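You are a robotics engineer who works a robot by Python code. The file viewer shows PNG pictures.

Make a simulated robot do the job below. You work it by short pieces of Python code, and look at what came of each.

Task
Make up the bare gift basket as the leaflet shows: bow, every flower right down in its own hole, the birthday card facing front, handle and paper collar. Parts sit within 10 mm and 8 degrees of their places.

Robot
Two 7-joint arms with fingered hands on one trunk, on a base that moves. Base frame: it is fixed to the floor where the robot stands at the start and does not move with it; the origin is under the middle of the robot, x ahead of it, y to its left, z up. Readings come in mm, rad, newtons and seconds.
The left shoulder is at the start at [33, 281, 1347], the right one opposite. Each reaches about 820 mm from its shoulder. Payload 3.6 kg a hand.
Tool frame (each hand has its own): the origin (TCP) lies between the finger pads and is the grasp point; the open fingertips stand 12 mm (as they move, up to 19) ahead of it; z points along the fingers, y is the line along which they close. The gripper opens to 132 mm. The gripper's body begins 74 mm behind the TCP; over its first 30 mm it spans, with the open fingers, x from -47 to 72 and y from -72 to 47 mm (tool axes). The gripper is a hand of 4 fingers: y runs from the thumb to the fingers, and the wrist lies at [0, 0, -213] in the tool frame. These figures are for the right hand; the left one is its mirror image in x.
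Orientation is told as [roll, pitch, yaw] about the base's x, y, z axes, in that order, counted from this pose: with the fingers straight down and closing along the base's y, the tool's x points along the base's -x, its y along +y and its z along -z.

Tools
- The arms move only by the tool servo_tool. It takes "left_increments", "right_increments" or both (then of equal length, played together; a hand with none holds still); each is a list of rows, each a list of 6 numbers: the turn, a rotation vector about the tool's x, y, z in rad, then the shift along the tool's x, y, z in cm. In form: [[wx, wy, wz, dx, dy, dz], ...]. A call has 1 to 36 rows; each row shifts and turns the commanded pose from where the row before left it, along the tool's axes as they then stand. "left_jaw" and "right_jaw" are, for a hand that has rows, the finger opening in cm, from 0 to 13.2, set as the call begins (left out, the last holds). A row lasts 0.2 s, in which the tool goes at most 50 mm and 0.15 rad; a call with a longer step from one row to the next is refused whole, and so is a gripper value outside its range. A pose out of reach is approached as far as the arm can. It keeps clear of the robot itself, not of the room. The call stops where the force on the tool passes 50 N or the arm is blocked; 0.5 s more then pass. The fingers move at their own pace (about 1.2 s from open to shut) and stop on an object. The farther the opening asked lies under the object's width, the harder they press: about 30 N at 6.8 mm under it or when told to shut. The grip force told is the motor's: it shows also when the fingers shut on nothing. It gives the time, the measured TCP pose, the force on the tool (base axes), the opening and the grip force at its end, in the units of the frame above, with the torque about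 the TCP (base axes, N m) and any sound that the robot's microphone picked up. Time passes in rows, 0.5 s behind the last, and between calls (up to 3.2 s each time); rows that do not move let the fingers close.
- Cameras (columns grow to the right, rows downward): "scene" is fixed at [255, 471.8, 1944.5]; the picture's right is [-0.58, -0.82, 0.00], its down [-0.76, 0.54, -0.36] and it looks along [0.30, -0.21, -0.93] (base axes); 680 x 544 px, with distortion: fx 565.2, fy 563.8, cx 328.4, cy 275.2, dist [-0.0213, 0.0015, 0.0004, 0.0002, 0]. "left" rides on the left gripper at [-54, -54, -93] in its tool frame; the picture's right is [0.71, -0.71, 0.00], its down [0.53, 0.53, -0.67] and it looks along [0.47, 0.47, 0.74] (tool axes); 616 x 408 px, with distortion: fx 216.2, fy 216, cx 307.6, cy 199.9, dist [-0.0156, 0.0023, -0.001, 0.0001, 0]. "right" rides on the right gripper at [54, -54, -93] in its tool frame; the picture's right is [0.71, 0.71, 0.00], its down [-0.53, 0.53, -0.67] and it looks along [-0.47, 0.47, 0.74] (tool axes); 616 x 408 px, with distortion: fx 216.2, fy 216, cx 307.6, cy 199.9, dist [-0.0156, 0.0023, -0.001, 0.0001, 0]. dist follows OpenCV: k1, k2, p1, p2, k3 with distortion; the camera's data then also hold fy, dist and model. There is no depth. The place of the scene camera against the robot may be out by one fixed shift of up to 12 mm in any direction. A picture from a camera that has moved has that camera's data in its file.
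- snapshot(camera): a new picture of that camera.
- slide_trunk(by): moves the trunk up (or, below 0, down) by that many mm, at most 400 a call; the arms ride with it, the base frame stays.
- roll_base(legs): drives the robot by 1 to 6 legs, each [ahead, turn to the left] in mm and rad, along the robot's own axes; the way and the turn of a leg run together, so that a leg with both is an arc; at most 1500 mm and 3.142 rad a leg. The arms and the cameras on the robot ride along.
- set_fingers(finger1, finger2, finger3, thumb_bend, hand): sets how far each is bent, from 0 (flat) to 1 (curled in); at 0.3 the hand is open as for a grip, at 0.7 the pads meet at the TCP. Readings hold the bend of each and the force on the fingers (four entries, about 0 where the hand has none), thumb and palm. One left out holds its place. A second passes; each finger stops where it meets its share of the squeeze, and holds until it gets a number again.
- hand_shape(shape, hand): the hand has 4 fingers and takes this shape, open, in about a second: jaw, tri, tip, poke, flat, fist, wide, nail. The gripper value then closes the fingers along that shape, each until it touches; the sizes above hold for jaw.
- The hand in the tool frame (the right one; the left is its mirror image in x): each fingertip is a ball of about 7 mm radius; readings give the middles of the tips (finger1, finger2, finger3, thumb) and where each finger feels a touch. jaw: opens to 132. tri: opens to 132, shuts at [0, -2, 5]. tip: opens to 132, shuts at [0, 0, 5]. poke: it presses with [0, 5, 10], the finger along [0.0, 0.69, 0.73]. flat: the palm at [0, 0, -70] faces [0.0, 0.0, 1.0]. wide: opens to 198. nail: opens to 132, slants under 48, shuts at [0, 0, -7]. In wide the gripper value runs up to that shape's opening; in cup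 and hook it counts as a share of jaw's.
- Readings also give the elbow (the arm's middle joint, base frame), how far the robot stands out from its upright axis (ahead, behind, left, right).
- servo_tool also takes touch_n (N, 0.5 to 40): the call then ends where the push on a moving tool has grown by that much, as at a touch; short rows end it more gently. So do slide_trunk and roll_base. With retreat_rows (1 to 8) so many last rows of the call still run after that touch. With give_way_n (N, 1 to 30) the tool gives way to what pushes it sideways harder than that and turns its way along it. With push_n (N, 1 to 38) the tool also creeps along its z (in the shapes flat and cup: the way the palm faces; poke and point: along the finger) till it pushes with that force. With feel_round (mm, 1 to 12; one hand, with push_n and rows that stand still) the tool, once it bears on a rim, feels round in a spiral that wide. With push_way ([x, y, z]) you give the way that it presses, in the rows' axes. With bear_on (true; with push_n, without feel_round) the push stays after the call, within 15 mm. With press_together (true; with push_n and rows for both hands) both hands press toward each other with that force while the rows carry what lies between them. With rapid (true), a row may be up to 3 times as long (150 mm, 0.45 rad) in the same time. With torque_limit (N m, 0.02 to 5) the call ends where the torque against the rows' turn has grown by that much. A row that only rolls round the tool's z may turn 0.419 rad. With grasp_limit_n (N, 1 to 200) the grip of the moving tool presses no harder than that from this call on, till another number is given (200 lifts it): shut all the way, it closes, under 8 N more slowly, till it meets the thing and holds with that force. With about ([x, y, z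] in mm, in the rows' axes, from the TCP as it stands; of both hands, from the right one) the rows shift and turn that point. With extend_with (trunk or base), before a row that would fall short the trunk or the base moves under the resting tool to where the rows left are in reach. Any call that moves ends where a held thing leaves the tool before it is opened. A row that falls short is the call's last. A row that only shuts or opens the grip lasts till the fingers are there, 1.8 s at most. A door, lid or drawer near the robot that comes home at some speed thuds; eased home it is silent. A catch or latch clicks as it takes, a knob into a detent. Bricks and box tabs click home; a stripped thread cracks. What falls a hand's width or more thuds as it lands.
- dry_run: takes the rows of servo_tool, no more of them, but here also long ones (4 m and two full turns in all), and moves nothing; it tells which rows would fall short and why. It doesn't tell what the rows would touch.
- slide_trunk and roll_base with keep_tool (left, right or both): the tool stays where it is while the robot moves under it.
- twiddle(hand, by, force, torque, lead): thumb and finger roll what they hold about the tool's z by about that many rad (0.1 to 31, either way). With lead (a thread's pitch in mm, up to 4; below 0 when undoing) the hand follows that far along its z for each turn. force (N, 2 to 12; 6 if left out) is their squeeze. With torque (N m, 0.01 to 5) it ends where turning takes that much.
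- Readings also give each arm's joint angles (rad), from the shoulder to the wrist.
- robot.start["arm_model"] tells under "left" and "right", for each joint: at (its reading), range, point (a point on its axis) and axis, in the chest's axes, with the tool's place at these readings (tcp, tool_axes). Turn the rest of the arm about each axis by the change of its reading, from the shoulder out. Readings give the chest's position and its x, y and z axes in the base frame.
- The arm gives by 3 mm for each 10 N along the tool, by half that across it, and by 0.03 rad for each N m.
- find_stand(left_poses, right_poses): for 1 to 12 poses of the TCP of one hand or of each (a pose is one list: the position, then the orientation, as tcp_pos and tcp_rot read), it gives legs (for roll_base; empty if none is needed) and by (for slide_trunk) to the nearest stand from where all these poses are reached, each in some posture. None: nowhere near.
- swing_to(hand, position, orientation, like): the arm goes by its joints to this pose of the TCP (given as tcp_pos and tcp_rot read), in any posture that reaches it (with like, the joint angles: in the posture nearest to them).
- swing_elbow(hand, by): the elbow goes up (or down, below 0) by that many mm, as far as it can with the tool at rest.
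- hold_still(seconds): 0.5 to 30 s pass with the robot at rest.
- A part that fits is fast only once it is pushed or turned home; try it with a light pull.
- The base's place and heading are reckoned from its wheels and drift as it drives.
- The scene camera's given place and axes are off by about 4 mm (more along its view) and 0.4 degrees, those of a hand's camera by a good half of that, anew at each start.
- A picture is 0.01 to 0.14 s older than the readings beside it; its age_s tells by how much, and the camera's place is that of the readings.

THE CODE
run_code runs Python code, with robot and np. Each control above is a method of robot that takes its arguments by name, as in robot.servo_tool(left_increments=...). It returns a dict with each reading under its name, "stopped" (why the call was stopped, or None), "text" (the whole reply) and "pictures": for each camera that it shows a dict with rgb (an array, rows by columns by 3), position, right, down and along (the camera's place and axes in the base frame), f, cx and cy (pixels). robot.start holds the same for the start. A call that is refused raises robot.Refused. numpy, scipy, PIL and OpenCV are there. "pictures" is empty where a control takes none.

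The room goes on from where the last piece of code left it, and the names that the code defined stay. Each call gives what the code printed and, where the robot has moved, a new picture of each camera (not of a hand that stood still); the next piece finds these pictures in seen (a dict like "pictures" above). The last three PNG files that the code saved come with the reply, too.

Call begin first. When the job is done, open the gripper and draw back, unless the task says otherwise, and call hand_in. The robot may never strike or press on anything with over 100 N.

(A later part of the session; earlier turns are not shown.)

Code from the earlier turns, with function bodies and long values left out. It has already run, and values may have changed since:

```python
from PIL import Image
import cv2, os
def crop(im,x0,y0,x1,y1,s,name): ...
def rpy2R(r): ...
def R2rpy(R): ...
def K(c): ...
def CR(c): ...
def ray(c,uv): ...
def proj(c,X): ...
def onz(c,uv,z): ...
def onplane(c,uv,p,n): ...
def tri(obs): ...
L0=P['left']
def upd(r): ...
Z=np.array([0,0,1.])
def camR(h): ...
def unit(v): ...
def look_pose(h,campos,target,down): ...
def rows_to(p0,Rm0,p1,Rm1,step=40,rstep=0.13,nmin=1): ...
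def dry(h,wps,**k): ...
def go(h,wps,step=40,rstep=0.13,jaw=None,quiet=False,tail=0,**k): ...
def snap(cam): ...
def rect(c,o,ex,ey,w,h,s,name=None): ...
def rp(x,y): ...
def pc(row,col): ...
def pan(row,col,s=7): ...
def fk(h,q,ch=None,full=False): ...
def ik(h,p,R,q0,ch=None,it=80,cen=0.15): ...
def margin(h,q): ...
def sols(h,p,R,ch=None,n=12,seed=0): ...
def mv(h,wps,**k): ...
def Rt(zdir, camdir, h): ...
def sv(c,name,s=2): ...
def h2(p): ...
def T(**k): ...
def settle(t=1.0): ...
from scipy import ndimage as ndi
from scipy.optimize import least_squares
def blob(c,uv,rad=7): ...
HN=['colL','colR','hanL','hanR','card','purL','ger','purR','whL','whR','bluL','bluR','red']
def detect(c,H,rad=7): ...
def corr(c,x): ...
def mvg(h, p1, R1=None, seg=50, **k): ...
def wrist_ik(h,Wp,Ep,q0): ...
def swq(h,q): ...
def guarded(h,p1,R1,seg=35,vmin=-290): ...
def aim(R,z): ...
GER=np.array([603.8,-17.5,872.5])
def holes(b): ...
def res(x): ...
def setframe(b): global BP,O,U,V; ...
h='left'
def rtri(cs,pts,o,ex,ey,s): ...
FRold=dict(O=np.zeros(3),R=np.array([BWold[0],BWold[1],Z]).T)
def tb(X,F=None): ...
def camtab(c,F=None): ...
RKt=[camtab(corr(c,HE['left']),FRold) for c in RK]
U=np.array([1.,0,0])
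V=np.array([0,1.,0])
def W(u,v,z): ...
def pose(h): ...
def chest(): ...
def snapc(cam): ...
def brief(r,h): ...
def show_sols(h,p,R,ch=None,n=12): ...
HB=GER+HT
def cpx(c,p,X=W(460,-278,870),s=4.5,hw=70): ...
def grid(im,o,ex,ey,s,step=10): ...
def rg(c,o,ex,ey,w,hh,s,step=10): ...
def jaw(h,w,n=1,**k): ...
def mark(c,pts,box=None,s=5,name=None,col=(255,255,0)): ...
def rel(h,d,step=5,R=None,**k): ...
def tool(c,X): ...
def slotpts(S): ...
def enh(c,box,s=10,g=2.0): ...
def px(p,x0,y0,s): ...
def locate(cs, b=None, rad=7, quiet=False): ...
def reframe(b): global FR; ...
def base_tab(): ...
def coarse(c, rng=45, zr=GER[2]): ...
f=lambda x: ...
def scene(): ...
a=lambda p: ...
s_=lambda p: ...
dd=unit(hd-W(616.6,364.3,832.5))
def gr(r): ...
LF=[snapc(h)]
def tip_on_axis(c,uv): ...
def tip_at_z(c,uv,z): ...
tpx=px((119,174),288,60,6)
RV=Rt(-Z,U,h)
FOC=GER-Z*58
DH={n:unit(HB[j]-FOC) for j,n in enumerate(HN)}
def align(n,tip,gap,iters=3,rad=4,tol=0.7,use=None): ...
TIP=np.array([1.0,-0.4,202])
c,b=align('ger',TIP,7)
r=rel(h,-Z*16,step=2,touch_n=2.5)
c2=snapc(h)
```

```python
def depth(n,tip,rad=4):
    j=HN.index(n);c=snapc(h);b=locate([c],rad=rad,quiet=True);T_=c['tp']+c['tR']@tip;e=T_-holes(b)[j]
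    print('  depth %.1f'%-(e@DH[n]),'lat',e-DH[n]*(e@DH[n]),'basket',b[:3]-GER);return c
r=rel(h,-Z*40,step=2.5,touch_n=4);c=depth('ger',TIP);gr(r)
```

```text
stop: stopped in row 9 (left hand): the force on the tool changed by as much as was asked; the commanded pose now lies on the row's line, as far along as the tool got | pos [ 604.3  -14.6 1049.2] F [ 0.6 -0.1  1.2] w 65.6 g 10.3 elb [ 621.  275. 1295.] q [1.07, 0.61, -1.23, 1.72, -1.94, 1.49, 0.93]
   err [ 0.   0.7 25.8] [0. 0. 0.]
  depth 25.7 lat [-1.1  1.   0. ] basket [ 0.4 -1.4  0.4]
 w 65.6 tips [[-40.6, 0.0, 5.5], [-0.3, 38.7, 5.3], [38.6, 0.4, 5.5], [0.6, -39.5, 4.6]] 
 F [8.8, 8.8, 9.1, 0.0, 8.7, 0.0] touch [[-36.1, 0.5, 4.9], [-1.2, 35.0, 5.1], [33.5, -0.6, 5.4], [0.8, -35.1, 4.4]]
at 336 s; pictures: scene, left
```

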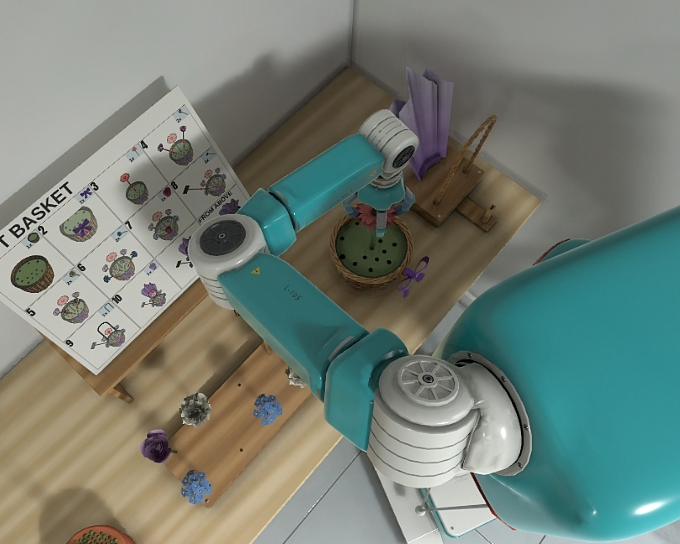

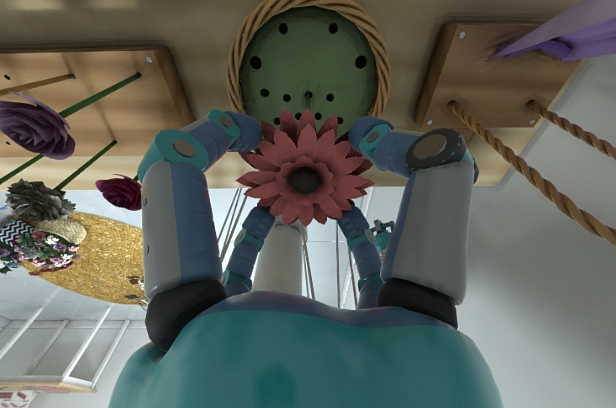

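```python
r=rel(h,-Z*10,step=1.5,touch_n=10);c=depth('ger',TIP);gr(r)
```

```text
stop: stopped in row 6 (left hand): the force on the tool changed by as much as was asked; the commanded pose now lies on the row's line, as far along as the tool got | pos [ 604.8  -14.9 1049. ] F [-0.7  0.4  5. ] w 65.6 g 10.1 elb [ 619.  274. 1290.] q [1.07, 0.61, -1.23, 1.72, -1.94, 1.49, 0.93]
   err [ 0.5 -0.3  9.8] [-0.2 -0.1  0.1]
  depth 23.9 lat [ 0.4 -1.1  0. ] basket [-0.4 -0.4 -1.6]
 w 65.6 tips [[-40.6, 0.0, 5.5], [-0.3, 38.7, 5.3], [38.8, -0.5, 4.9], [0.6, -39.5, 4.6]] 
 F [8.2, 8.8, 8.3, 0.0, 8.4, 0.1] touch [[-36.2, 1.0, 5.1], [-1.0, 34.3, 5.9], [34.2, -1.4, 5.1], [0.8, -35.0, 5.2]]
at 338 s; pictures: scene
```

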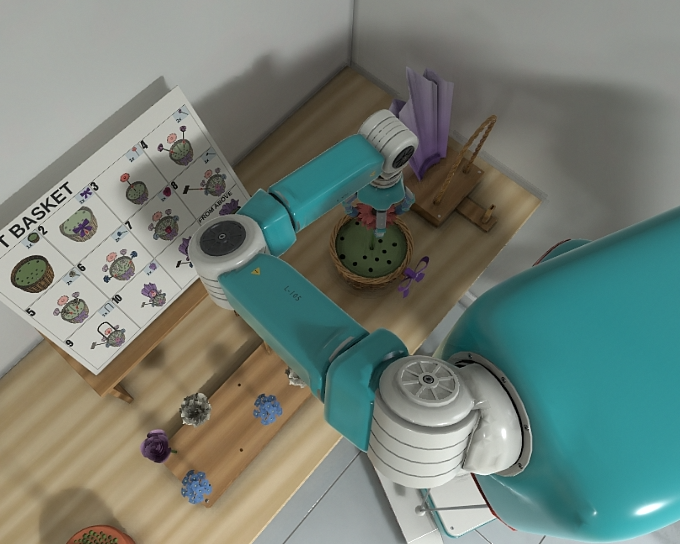

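```python
r=rel(h,Z*1.0,quiet=True);r=jaw(h,9.6,3);r=rel(h,Z*65,step=15)
print('pot stem top',tri([(camtab(L0,FRold),(77.5,330)),(RKt[4],h2((973,707)))]),'pot',tri([(RKt[2],h2((563,545))),(RKt[3],h2((760,497)))]))
def headviews(p,cds,zh,hw=45,jw=13.2):
    out=[]
    for cd in cds:
        r=mv(h,[(p,Rt(-Z,cd,h))],quiet=True,tail=1,jaw=jw);settle(0.7);out.append(snapc(h))
    brief(r,h)
    o=W(round(p[0])+hw,round(p[1])+hw,zh)
    Image.fromarray(np.hstack([rg(c,o,-V,-U,2*hw,2*hw,5) for c in out])).save('a.png');return out,o
r=mv(h,[(W(610,-17,1130),RV),(W(640,300,1130),RV),(W(615,534,1130),RV)])
PV,o=headviews(W(615,534,1035),[U,V,-V],970)
```

```text
stop: None | pos [ 604.1  -14.2 1112.5] F [0.8 0.1 0. ] w 93.2 g 0.0 elb [ 633.  277. 1329.] q [1.15, 0.66, -1.16, 1.8, -1.83, 1.6, 0.97]
   err [-1.1  1.5 -0.2] [0.  0.1 0.1]
pot stem top (array([ 614.6,  862.2, 1062.7]), array([3.4, 3.4])) pot (array([573.6, 748. , 895.7]), array([2.8, 2.8]))
stop: None | pos [ 611.4  533.6 1129.9] F [ 0.1  0.1 -0.5] w 93.2 g 0.0 elb [ 408.  559. 1549.] q [0.51, 2.2, -1.34, 1.99, -1.16, 0.73, -0.54]
   err [-3.6 -0.4 -0.1] [-0.1 -0.2 -0.1]
stop: None | pos [ 616.2  533.8 1036.1] F [-0.3 -0.5  0.8] w 131.6 g 0.1 elb [ 452.  569. 1489.] q [0.3, 1.95, -1.27, 1.87, -1.33, 0.58, -1.98]
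at 359 s; pictures: scene, left, a.png
```

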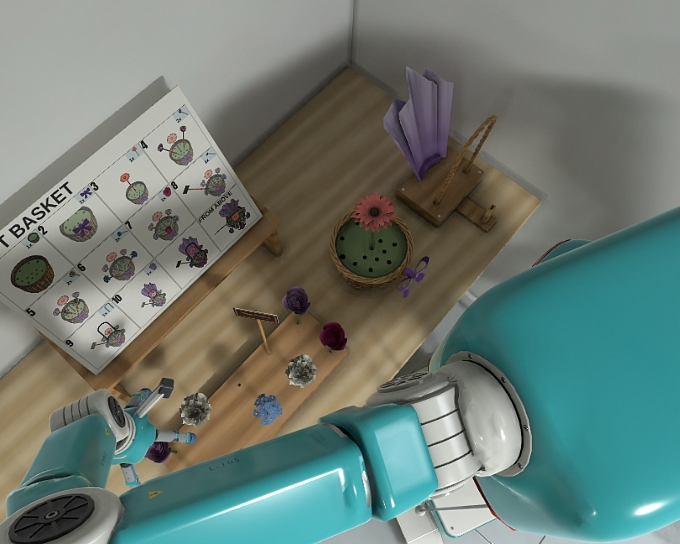

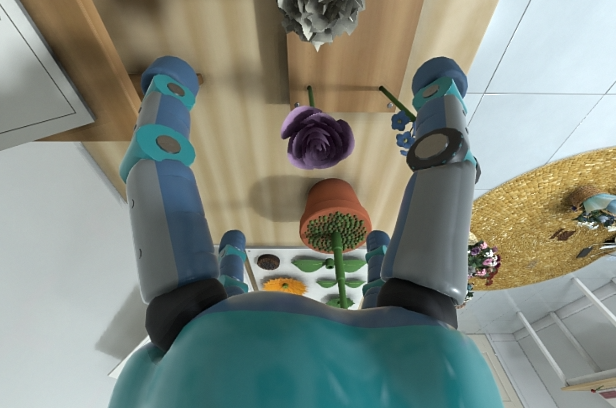

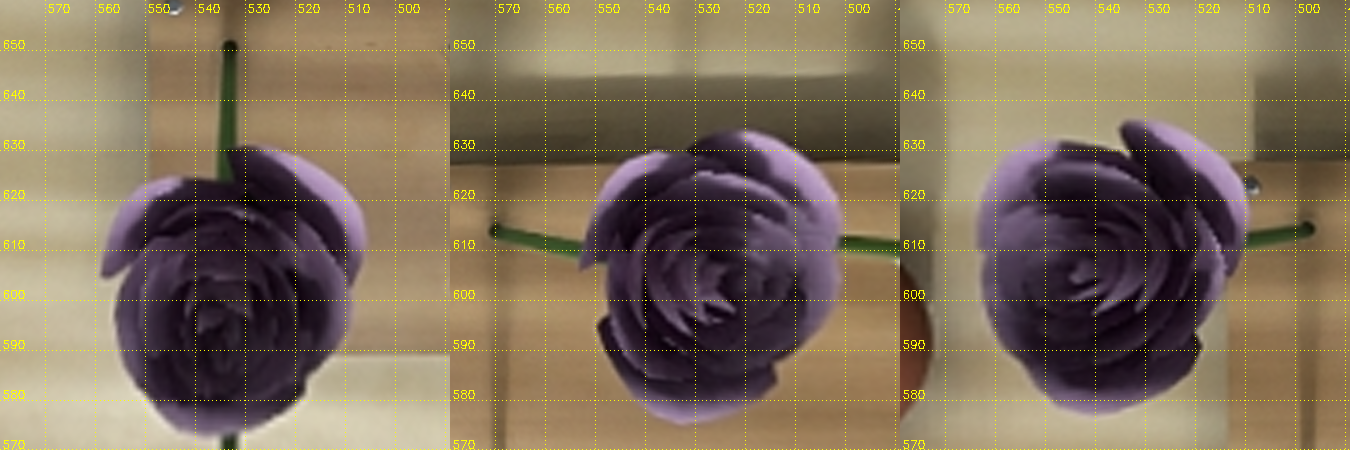

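```python
def stemline(cs,segs,o,s=5):
    Ns=[];ds=[]
    for c,sg in zip(cs,segs):
        if sg is None: continue
        P2=[o-V*(p[0]%450)/s-U*p[1]/s for p in sg];n=unit(np.cross(P2[0]-c['position'],P2[1]-c['position']));Ns.append(n);ds.append(n@c['position'])
    Ns=np.array(Ns);ds=np.array(ds)
    at=lambda z: np.r_[np.linalg.lstsq(Ns[:,:2],ds-Ns[:,2]*z,rcond=None)[0],z]
    return at
at=stemline(PV,[[(230,47),(225,180)],[(497,231),(582,251)],[(1308,229),(1247,240)]],o)
print(at(832.5),at(980),rtri(PV,[(220,325),(272,285),(180,270)],o,-V,-U,5))
hd=W(606.5,533.5,977);dd=unit(hd-W(617,533.7,832.5))
def grab(hd,dd,cd,wopen,wclose,up=55,lim=5):
    RG=Rt(-dd,cd,h)
    r=mv(h,[(hd+dd*up,RG)],jaw=wopen,quiet=True,tail=1)
    r=mv(h,[(hd+dd*5,RG)],step=5,touch_n=3)
    if r['stopped']: return r
    r=jaw(h,wclose,8,grasp_limit_n=lim);brief(r,h);gr(r);return r
r=grab(hd,dd,U,7.6,2.0,up=62)
c=snapc(h);Image.fromarray(enh(c,(200,70,420,270),4,1.3)).save('a.png')
```

```text
[612.5 534.5 832.5] [606.1 535.  980. ] (array([605.7, 534.2, 987.2]), array([0.4, 1.2, 1.3]))
stop: None | pos [605.8 533.4 981.7] F [ 1.5  0.3 -0.6] w 75.3 g 0.1 elb [ 462.  573. 1448.] q [0.17, 1.83, -1.25, 1.84, -1.63, 0.41, -0.17]
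   err [-0.4 -0.1 -0.3] [ 0.  -0.2  0.1]
stop: None | pos [606.  533.3 981.4] F [ 0.8 -0.2 -0.2] w 43.1 g 4.3 elb [ 462.  573. 1448.] q [0.17, 1.83, -1.25, 1.84, -1.63, 0.41, -0.16]
 w 43.1 tips [[-29.9, 0.7, 5.2], [0.2, 28.2, 5.3], [28.0, -0.1, 5.0], [0.5, -28.9, 5.6]] 
 F [4.2, 4.4, 3.3, 0.0, 4.4, 0.0] touch [[-25.9, 1.3, 3.1], [-0.8, 25.9, 0.4], [23.6, -1.2, 1.3], [0.8, -25.1, 3.0]]
at 368 s; pictures: scene, left, a.png
```

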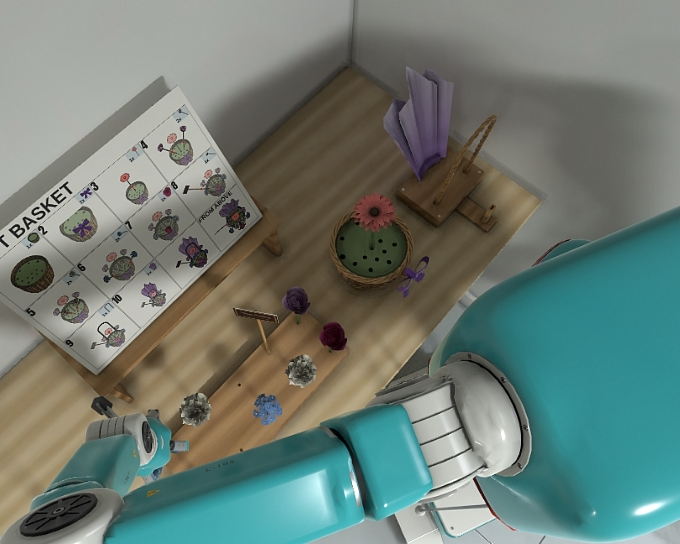

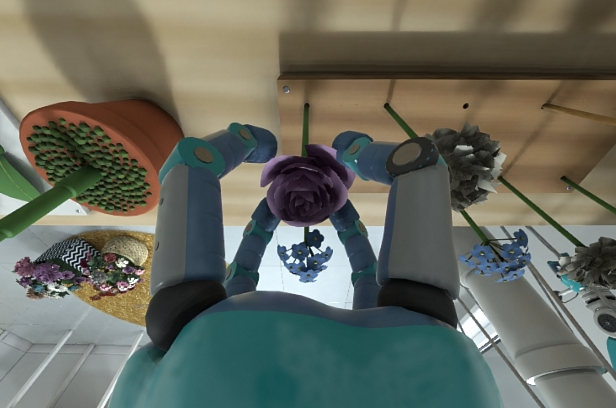

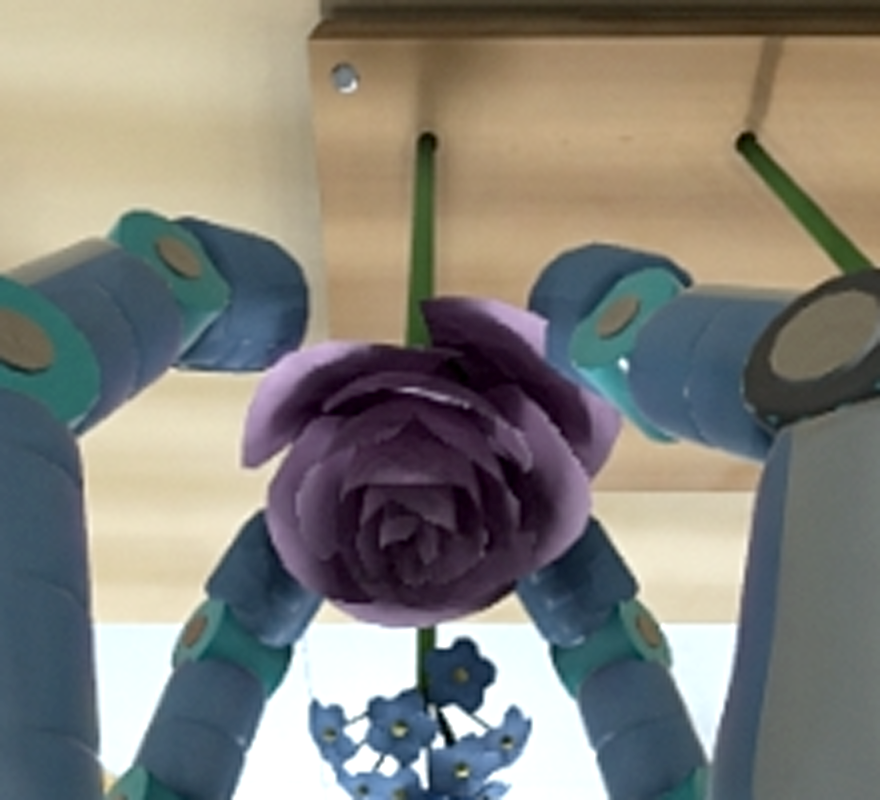

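```python
r=jaw(h,6.2,3);r=rel(h,dd*6.5,quiet=True);r=jaw(h,2.0,6,grasp_limit_n=5);brief(r,h);gr(r)
```

```text
stop: None | pos [605.  534.2 986.4] F [0.2 0.5 0.6] w 44.3 g 4.8 elb [ 461.  575. 1456.] q [0.17, 1.85, -1.25, 1.86, -1.61, 0.41, -0.18]
 w 44.3 tips [[-31.1, -0.3, 5.2], [-0.2, 30.0, 5.8], [28.9, 1.0, 5.8], [-0.2, -30.6, 5.5]] 
 F [5.6, 5.9, 4.4, 0.0, 6.0, 0.0] touch [[-26.2, 1.0, 5.2], [-0.2, 24.4, 6.5], [25.0, -0.7, 4.8], [1.0, -25.4, 4.8]]
at 373 s; pictures: scene, left
```

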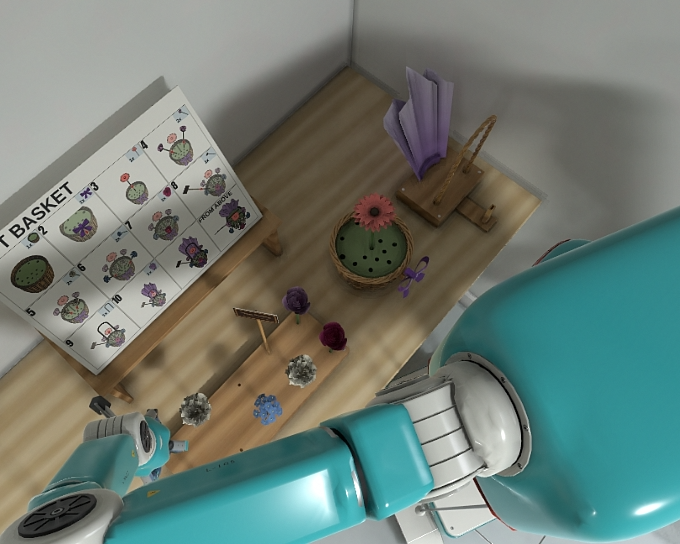

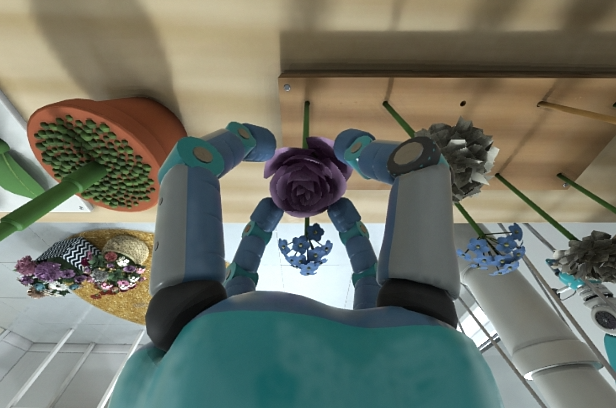

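```python
def pull(dd,steps=(20,40),lim=10,wc=2.0):
    r=jaw(h,wc,3,grasp_limit_n=lim);LF=[snapc(h)]
    for d in steps:
        r=rel(h,dd*d,step=6,tail=1);LF.append(snapc(h))
        if r['stopped'] or np.linalg.norm(r['left_wrist_force'])>8: print('FORCE');break
    gr(r)
    Image.fromarray(np.hstack([enh(c,(288,75,328,145),10,1.3) for c in LF])).save('a.png');return LF
LF=pull(dd)
```

```text
stop: None | pos [ 604.2  533.3 1007.1] F [0.9 0.1 0.7] w 44.8 g 10.2 elb [ 456.  569. 1475.] q [0.18, 1.91, -1.24, 1.9, -1.54, 0.41, -0.24]
   err [0.6 0.2 0.4] [-0.2  0.2 -0.4]
stop: None | pos [ 600.9  532.1 1046.3] F [ 0.2 -0.6  0.2] w 44.8 g 9.8 elb [ 446.  562. 1510.] q [0.19, 2.03, -1.23, 1.97, -1.4, 0.43, -0.34]
   err [-0.4 -1.2 -0.7] [-0.1  0.1  0. ]
 w 44.8 tips [[-30.0, 0.4, 5.1], [-0.2, 30.0, 5.8], [28.9, 1.0, 5.8], [-0.2, -28.8, 5.6]] 
 F [10.0, 9.8, 9.5, 0.0, 10.4, 0.0] touch [[-25.7, 0.5, 4.8], [-1.3, 25.8, 5.3], [24.5, -0.9, 5.1], [1.7, -25.6, 5.1]]
at 377 s; pictures: scene, left, a.png
```

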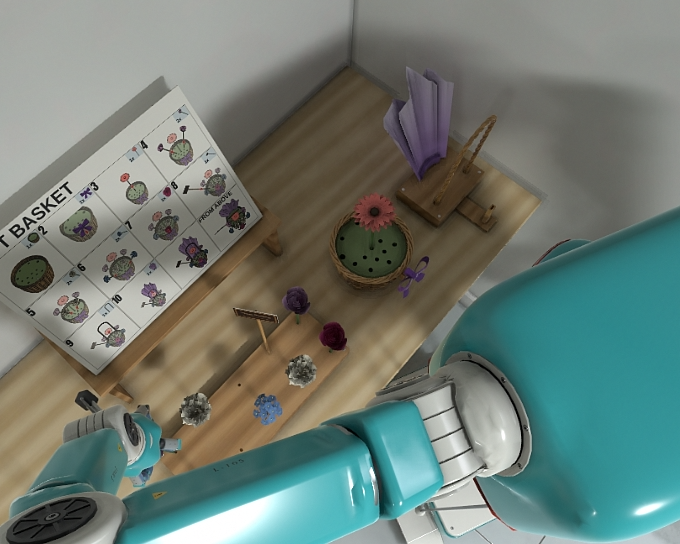

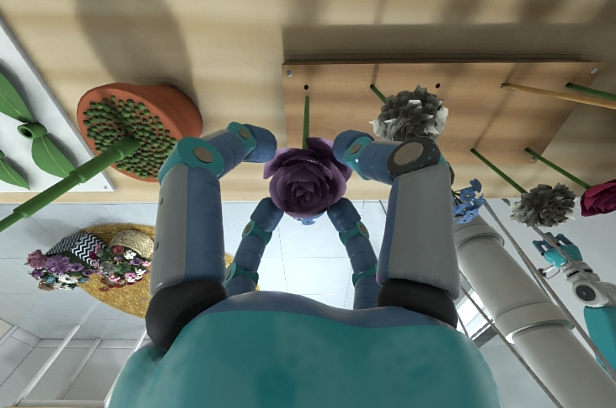

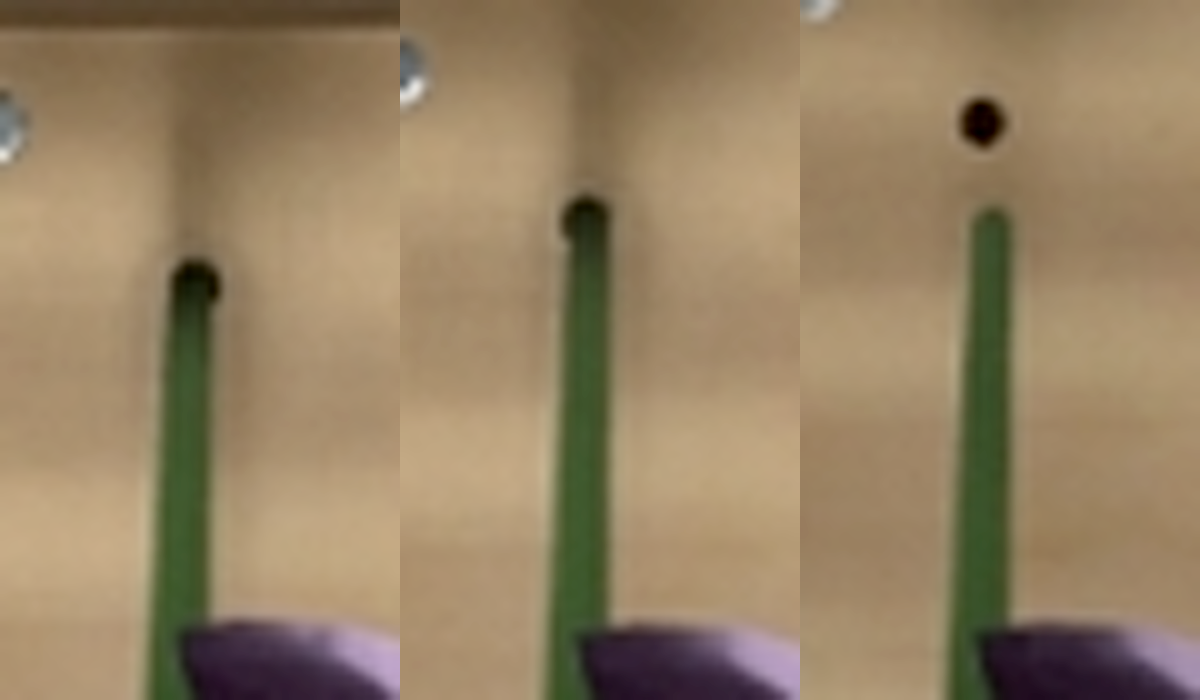

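```python
tpx=px((192,226),288,75,10);print(tip_on_axis(LF[-1],tpx),tip_at_z(LF[-1],tpx,177),tool(LF[0],onz(LF[0],px((196,282),288,75,10),832.5)))
TIP=tip_at_z(LF[-1],tpx,177)
def inpose(n,tip,gap,cd,top=np.array([0,0,5.])):
    d=DH[n];R=Rt(-d,cd,h);ax=unit(tip-top);R=R@aim(np.eye(3),ax).T
    return HB[HN.index(n)]+d*gap-R@tip,R
p1,R1=inpose('purL',TIP,60,U);p2,R2=inpose('purL',TIP,22,U);print(p1,p2)
r=mv(h,[(W(600,532,1100),None),(W(695,500,1130),RV),(W(695,150,1130),RV),(p1+W(60,0,15),R1),(p1,R1),(p2,R2)],step=25)
c,b=align('purL',TIP,7,iters=2)
Image.fromarray(enh(c,(258,50,358,150),9,1.8)).save('a.png')
```

```text
[ -1.1   1.1 165.4] [  1.3   3.6 177. ] [  0.4   1.4 154.6]
[ 589.9  102.5 1089.5] [ 591.7   87.3 1054.7]
stop: None | pos [ 593.1   87.1 1054.6] F [-0.3 -0.  -0.2] w 45.0 g 10.0 elb [ 563.  462. 1278.] q [0.58, 1.07, -0.95, 2.22, -2.17, 1.12, 0.85]
   err [ 1.4 -0.2 -0.1] [0.1 0.1 0.4]
basket off [ 0.8 -3.8  0. ] yaw 0.11 [12] med 0.10
  lateral [-1.1 -3.6  1.5] gap 23.3
basket off [-0.6 -4.4 -0.6] yaw 0.06 [13] med 0.10
  lateral [-1.  -1.2  0.5] gap 6.5
basket off [ 2.9 -2.4  0. ] yaw 0.00 [12] med 0.86
  lateral [ 2.8  0.4 -0. ] gap 6.7
at 388 s; pictures: scene, left, a.png
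```

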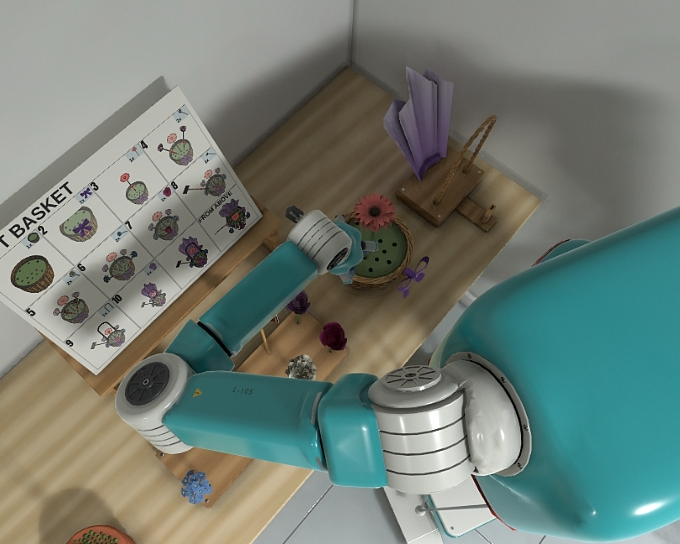

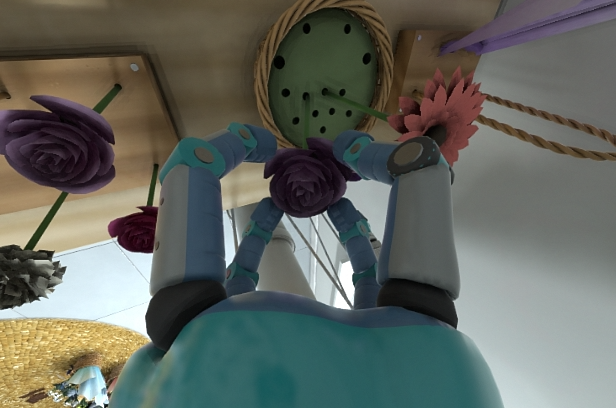

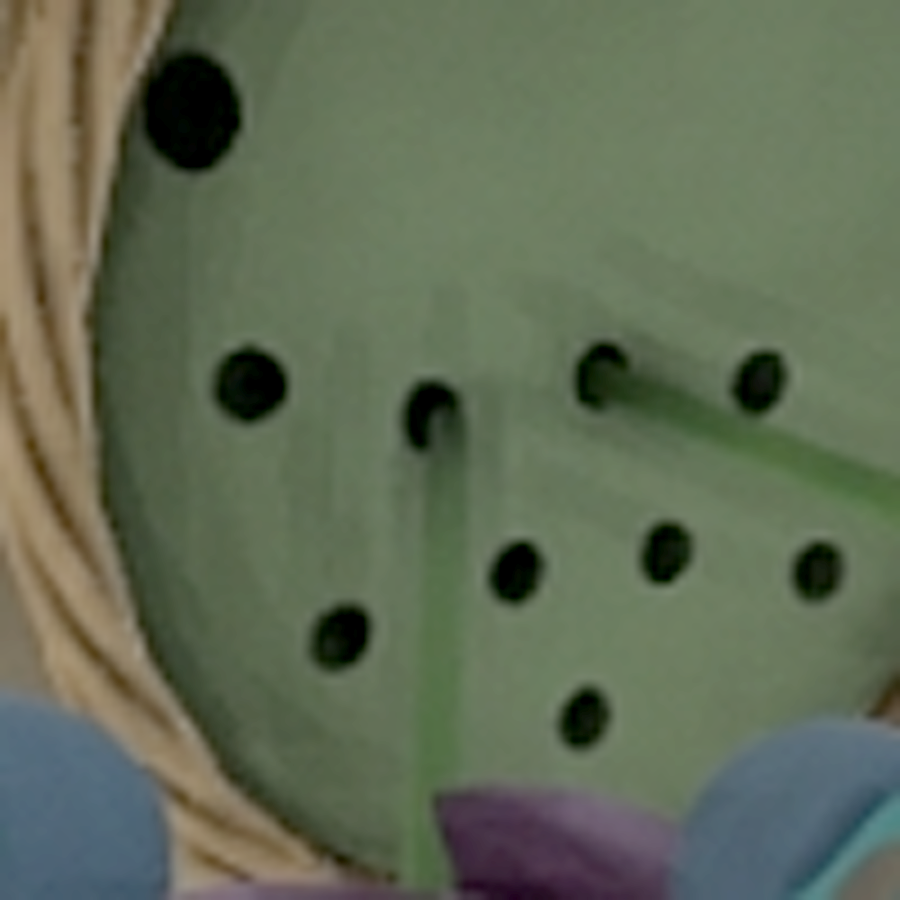

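```python
USED={'ger'}
def locate2(c,skip=(),quiet=False):
    g=c['rgb'][...,1].astype(np.float32);bg=cv2.GaussianBlur(g,(0,0),4);resp=np.clip((bg-cv2.GaussianBlur(g,(0,0),1.3))/(bg+5),-.3,.5)
    idx=[j for j,n in enumerate(HN) if n not in USED and n not in skip];best=(-9,None)
    for du in np.arange(-8,8.1,1):
        for dv in np.arange(-8,8.1,1):
            P2=proj(c,HB[idx]+W(du,dv,0));sc=ndi.map_coordinates(resp,[P2[:,1],P2[:,0]],order=1).sum()
            if sc>best[0]: best=(sc,np.r_[GER+W(du,dv,0),0])
    b=best[1]
    for thr in (3,1.3):
        P2=proj(c,holes(b));ob={}
        for j in idx:
            q=blob(c,P2[j],6 if j in(2,3) else 5)
            if q is not None and np.linalg.norm(q-P2[j])<thr: ob[j]=q
        f=lambda x: np.concatenate([(proj(c,holes(x))[j]-ob[j])/0.3 for j in ob]+[[(x[2]-GER[2])/2,x[3]/0.01]])
        s=least_squares(f,b,loss='cauchy',x_scale='jac');b=s.x
    if not quiet: print('basket off',b[:3]-GER,'yaw %.2f'%np.degrees(b[3]),len(ob),'med %.2f'%(np.median(np.abs(s.fun))*.3))
    return b
def align(n,tip,gap,iters=3,tol=0.9):
    j=HN.index(n);d=DH[n]
    for i in range(iters+1):
        settle(0.5);c=snapc(h);b=locate2(c,(n,))
        Hh=holes(b)[j];T_=c['tp']+c['tR']@tip;e=Hh+d*gap-T_;lat=e-d*(e@d)
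        print('  lateral',lat,'gap %.1f'%((T_-Hh)@d))
        if (np.linalg.norm(lat)<tol and abs(e@d)<3) or i==iters: break
        rel(h,lat*0.8+d*(e@d),step=4,quiet=True)
    return c,b
def depth(n,tip):
    j=HN.index(n);c=snapc(h);b=locate2(c,(n,),quiet=True);T_=c['tp']+c['tR']@tip;e=T_-holes(b)[j]
    print('  depth %.1f'%-(e@DH[n]),'lat',e-DH[n]*(e@DH[n]),'basket',b[:3]-GER);return c
c,b=align('purL',TIP,6)
r=rel(h,-DH['purL']*15,step=2,touch_n=2.5);c2=depth('purL',TIP)
Image.fromarray(np.hstack([enh(k,(278,70,338,130),9,1.8) for k in (c,c2)])).save('a.png')
```

```text
basket off [ 1.4 -3.8 -0.5] yaw 0.13 11 med 0.07
  lateral [ 1.4 -0.6  0.3] gap 7.6
basket off [ 0.2 -4.2 -0.1] yaw 0.12 11 med 0.08
  lateral [-1.3  1.  -0.5] gap 6.7
basket off [ 0.1 -4.7  0.1] yaw 0.02 11 med 0.08
  lateral [-0.2 -0.8  0.3] gap 6.1
stop: None | pos [ 594.    70.2 1025.8] F [0.3 0.4 0.6] w 44.3 g 10.2 elb [ 561.  445. 1251.] q [0.56, 0.99, -0.99, 2.14, -2.24, 1.11, 0.84]
   err [ 0.9 -0.3 -0.7] [0. 0. 0.]
  depth 9.3 lat [ 0.2 -1.4  0.6] basket [ 0.9 -2.7 -1.1]
at 393 s; pictures: scene, left, a.png
```

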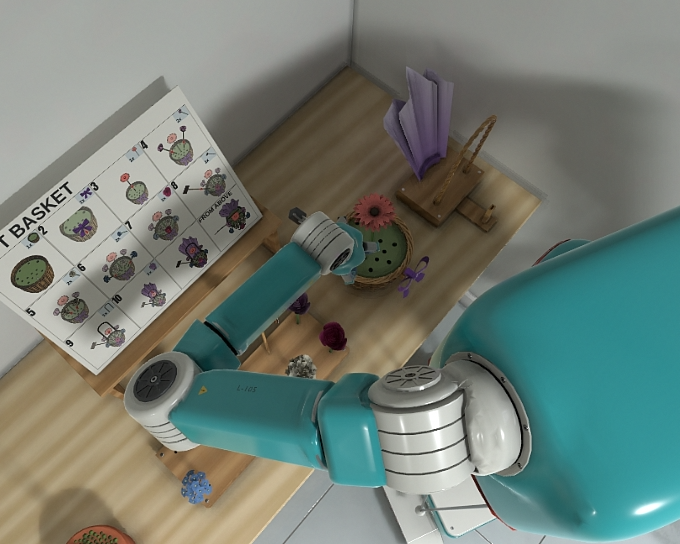

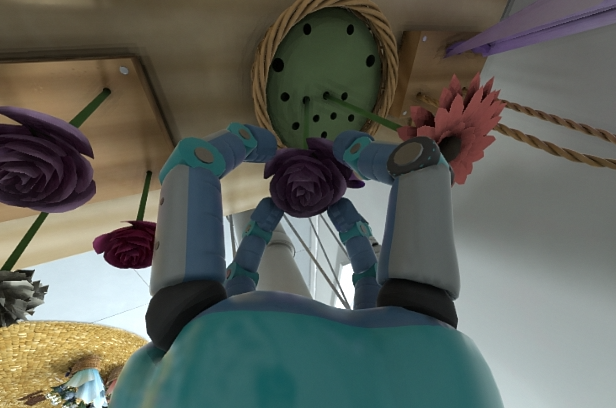

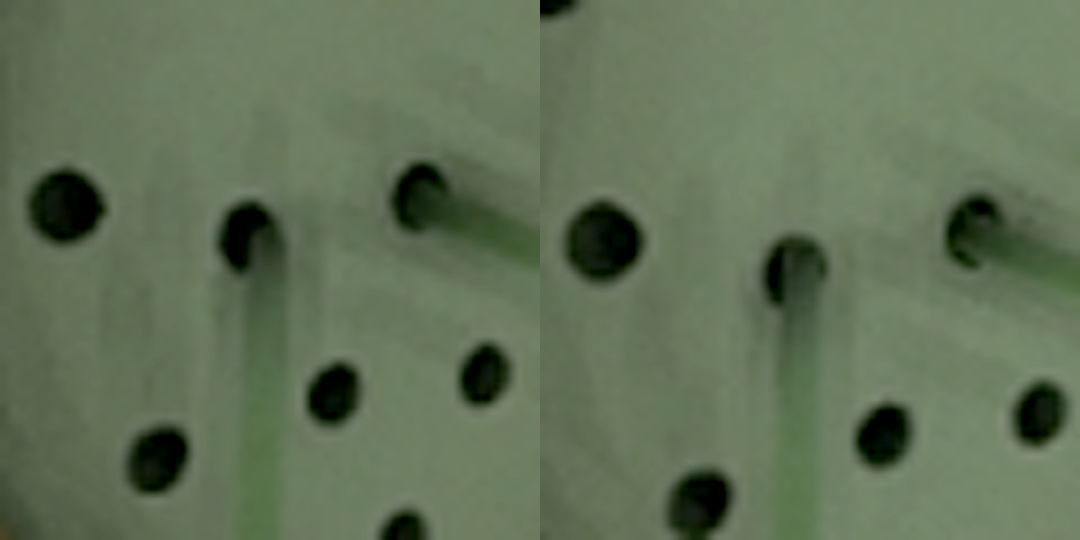

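```python
def seat(n,tip):
    d=DH[n]
    r=rel(h,-d*30,step=2.5,touch_n=4);depth(n,tip)
    r=rel(h,-d*8,step=1.5,touch_n=8);c=depth(n,tip);gr(r);return c
c=seat('purL',TIP)
```

```text
stop: stopped in row 9 (left hand): the force on the tool changed by as much as was asked; the commanded pose now lies on the row's line, as far along as the tool got | pos [ 594.6   62.4 1009.6] F [-0.4  0.8  2.4] w 44.5 g 9.6 elb [ 555.  435. 1238.] q [0.56, 0.94, -1.01, 2.08, -2.26, 1.09, 0.83]
   err [-0.8  4.2 11.3] [0. 0. 0.]
  depth 29.0 lat [ 1.  -1.7  0.8] basket [-0.1 -2.3  0.6]
stop: stopped in row 4 (left hand): the force on the tool changed by as much as was asked; the commanded pose now lies on the row's line, as far along as the tool got | pos [ 594.3   62.6 1009.3] F [-0.2  1.7  2.7] w 44.6 g 10.2 elb [ 553.  434. 1241.] q [0.56, 0.94, -1.0, 2.08, -2.27, 1.09, 0.83]
   err [-0.6  3.4  7. ] [ 0. -0.  0.]
  depth 29.2 lat [ 0.9 -1.1  0.5] basket [-0.1 -2.5  0.7]
 w 44.6 tips [[-30.5, -0.1, 4.6], [-0.4, 28.7, 4.7], [28.9, 1.0, 5.8], [-0.2, -28.8, 5.6]] 
 F [10.1, 11.6, 8.5, 0.1, 11.0, 0.0] touch [[-26.3, 1.8, 5.2], [-1.1, 26.2, 5.1], [25.2, -0.7, 4.3], [0.5, -25.1, 5.4]]
at 397 s; pictures: scene, left
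```

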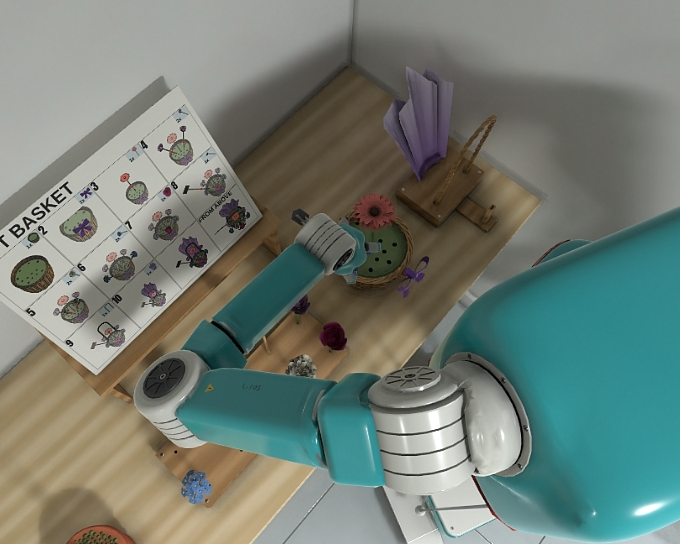

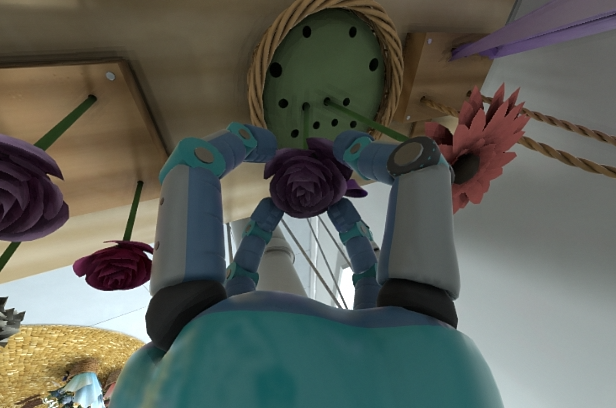

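```python
def release(n,w=6.6,back=60):
    d=DH[n];rel(h,d*1.0,quiet=True);r=jaw(h,w,3);brief(r,h);r=rel(h,d*back,step=12);USED.add(n)
release('purL')
r=mv(h,[(W(600,120,1110),RV)],quiet=True)
PV,o=headviews(W(612,193,1100),[-V,U],985,jw=9.0)
Sx=scene()
```

```text
stop: None | pos [ 594.1   63.  1009.2] F [ 0.3 -0.6  0.4] w 65.3 g 0.2 elb [ 557.  438. 1239.] q [0.56, 0.94, -1.01, 2.08, -2.26, 1.09, 0.83]
stop: None | pos [ 591.9   87.  1064.3] F [0.  1.  0.3] w 65.3 g 0.1 elb [ 558.  462. 1273.] q [0.58, 1.07, -0.92, 2.24, -2.15, 1.15, 0.86]
   err [0.5 0.  0.2] [0. 0. 0.]
stop: None | pos [ 611.4  191.1 1100.6] F [ 0.9 -0.8 -1. ] w 88.2 g 0.1 elb [ 575.  478. 1342.] q [0.77, 1.26, -0.95, 2.24, -1.83, 1.5, 0.75]
at 410 s; pictures: scene, left, a.png
```

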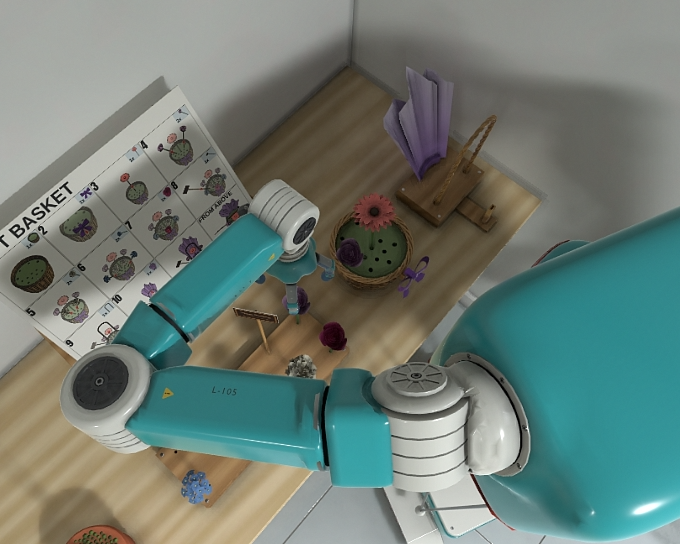

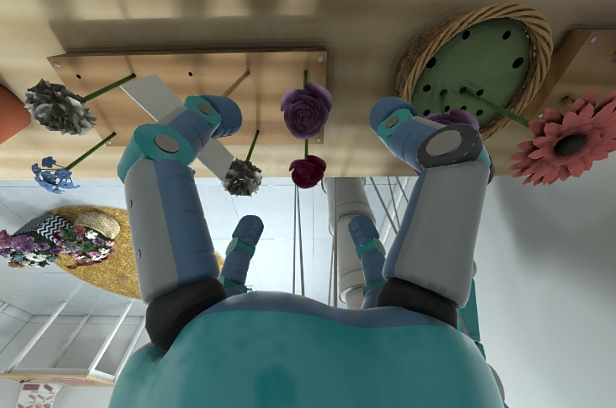

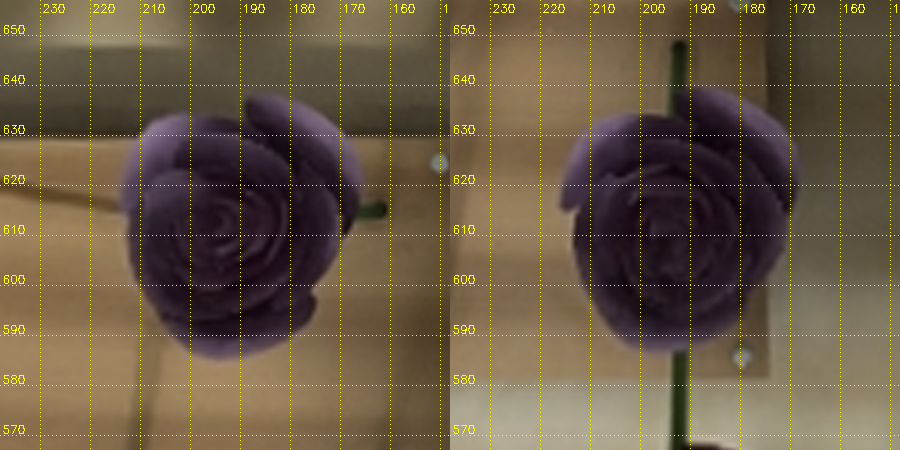

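```python
print('handle top',onplane(Sx,(489,122),W(579.5,0,0),U),onplane(Sx,(494,115.5),W(579.5,0,0),U),'collar tip',onplane(Sx,(407.5,68),W(0,-270,0),V),'left',onplane(Sx,(384,121),W(0,-180,0),V))
hd=W(611,193.5,982);dd=unit(hd-W(616.5,192.5,832.5))
r=grab(hd,dd,U,7.4,2.0,up=100)
if not r['stopped']: LF=pull(dd)
```

```text
handle top [ 579.5 -357.8  978.5] [ 579.5 -372.4  985.7] collar tip [ 742.2 -270.  1088.7] left [ 720.4 -180.  1033. ]
stop: None | pos [610.1 190.9 984.6] F [-0.1 -0.4  0. ] w 74.1 g 0.0 elb [ 562.  467. 1284.] q [0.6, 1.11, -1.1, 2.07, -2.16, 1.32, 0.74]
   err [-0.7 -2.6 -2.4] [ 0.  -0.1  0.2]
stop: None | pos [610.1 191.  984.7] F [0.2 0.1 0.4] w 46.0 g 4.7 elb [ 562.  467. 1284.] q [0.6, 1.11, -1.1, 2.07, -2.16, 1.32, 0.74]
 w 46.0 tips [[-31.0, -0.1, 5.1], [0.4, 30.6, 5.7], [29.0, 0.7, 5.9], [-0.4, -30.2, 5.1]] 
 F [4.5, 5.2, 4.2, 0.0, 4.8, 0.0] touch [[-25.0, 0.7, 4.7], [-1.0, 25.9, 5.0], [25.5, -1.2, 4.6], [0.8, -25.3, 5.1]]
stop: None | pos [ 609.9  193.  1005.8] F [-0.1  0.1 -0.1] w 45.8 g 9.9 elb [ 560.  471. 1295.] q [0.62, 1.15, -1.08, 2.12, -2.12, 1.35, 0.74]
   err [0.5 1.7 1.1] [-0.2  0.1 -0.3]
stop: None | pos [ 606.4  192.5 1045.3] F [ 1.2 -0.7  0.5] w 46.7 g 10.0 elb [ 566.  477. 1316.] q [0.66, 1.2, -1.03, 2.2, -2.03, 1.41, 0.77]
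   err [-2.  -0.8 -0.5] [0. 0. 0.]
 w 46.7 tips [[-30.2, -0.2, 5.1], [0.4, 30.6, 5.7], [29.0, 0.7, 5.9], [0.9, -28.9, 5.4]] 
 F [9.3, 9.6, 8.9, 0.0, 9.4, 0.0] touch [[-25.9, 0.9, 4.6], [-1.4, 26.2, 5.0], [24.6, -0.9, 5.4], [1.3, -24.9, 4.6]]
at 423 s; pictures: scene, left, a.png
```

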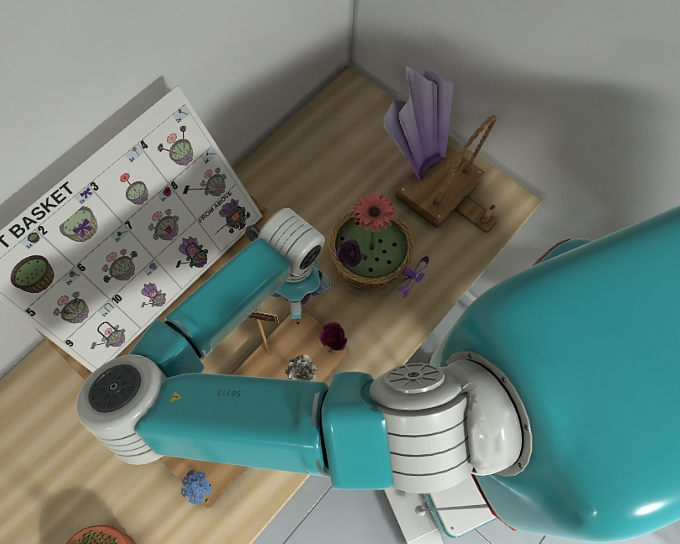

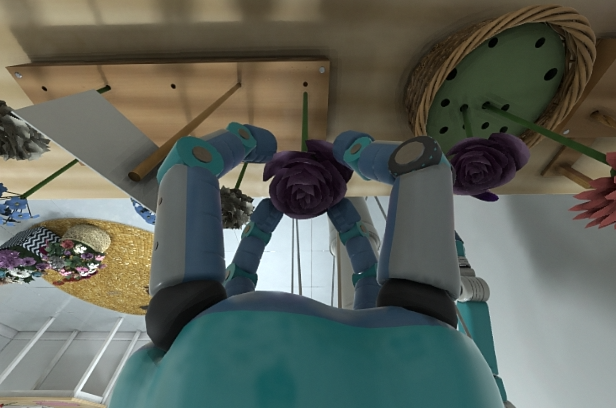

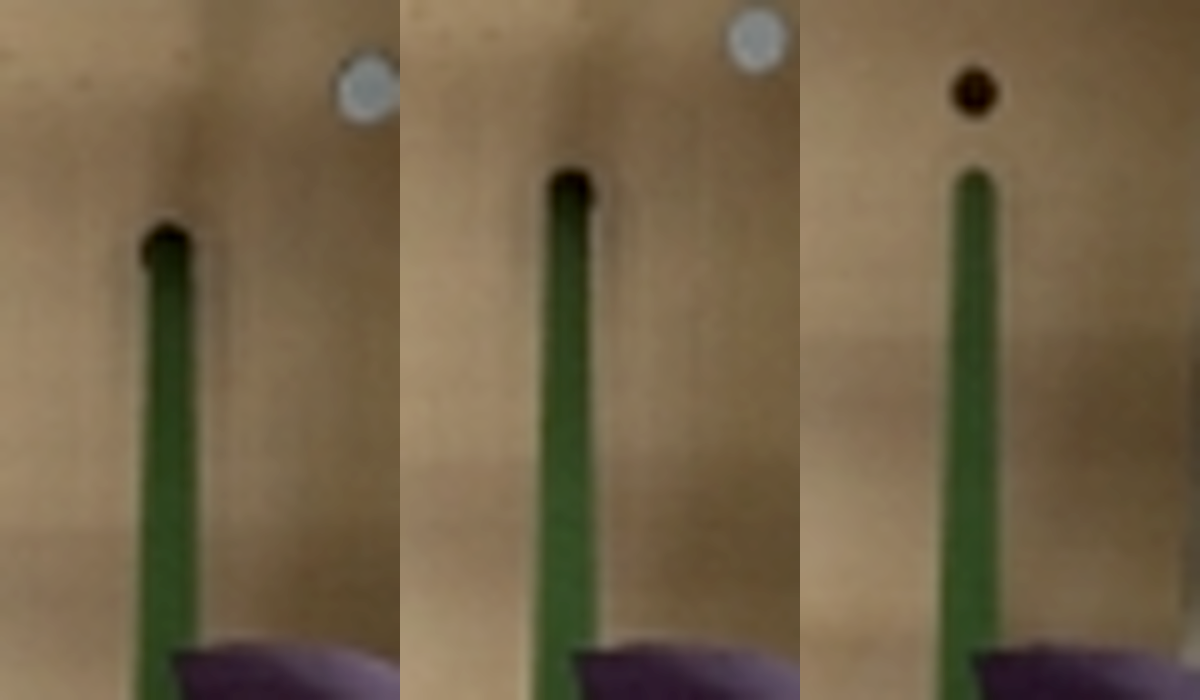

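```python
tpx=px((174,189),288,75,10);Lr=tool(LF[0],onz(LF[0],px((168,248),288,75,10),832.5));print(Lr,tip_on_axis(LF[-1],tpx))
TIP=tip_at_z(LF[-1],tpx,Lr[2]+22.5);print(TIP)
print('handle top',onplane(Sx,(485,125),W(0,-270,0),V))
r=mv(h,[(W(602,185,1100),None),(W(585,135,1128),RV),(W(520,80,1128),Rt(-Z,U-V,h)),(W(515,-70,1128),Rt(-Z,-V,h))],step=25)
r=upd(robot.slide_trunk(by=-90,keep_tool='left'));brief(r,h)
for cd in(-U,U,-V):
    p1,R1=inpose('purR',TIP,60,cd);p2,R2=inpose('purR',TIP,-28,cd)
    print(p1,dry(h,[(p1+W(-45,0,15),R1),(p1,R1),(p2,R2)])['text'].split('\n')[0]);show_sols(h,p1,R1,n=3)
```

```text
[ -4.5   1.4 152.4] [ -2.2   2.2 182.5]
[ -3.7   0.6 174.9]
handle top [ 556.2 -270.  1075.3]
stop: None | pos [ 515.6  -67.5 1128.4] F [ 0.7 -0.   0.6] w 46.8 g 9.8 elb [ 620.  202. 1331.] q [1.25, 0.44, -1.22, 1.85, -1.82, 1.64, -0.32]
   err [0.6 2.5 0.4] [-0.  -0.2 -0. ]
stop: None | pos [ 515.8  -68.5 1128.9] F [-0.1  0.5  0. ] w 46.7 g 9.7 elb [ 627.  194. 1295.] q [1.4, 0.47, -1.08, 1.87, -1.64, 1.76, -0.28]
[ 590.1 -136.7 1087.5] every row is in reach
   [1.79, 0.02, -1.72, 0.83, -1.22, 1.71, -2.42] m 0.29 elb [ 535.   53. 1350.]
[ 590.2 -136.5 1087.6] every row is in reach
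   [1.8, 0.05, -1.75, 0.88, -1.16, 1.66, 0.72] m 0.35 elb [ 540.   59. 1358.]
[ 590.2 -136.7 1087.6] every row is in reach
   [1.8, 0.02, -1.77, 0.81, -1.15, 1.69, -0.86] m 0.31 elb [ 533.   52. 1353.]
at 430 s; pictures: scene, right, left
```

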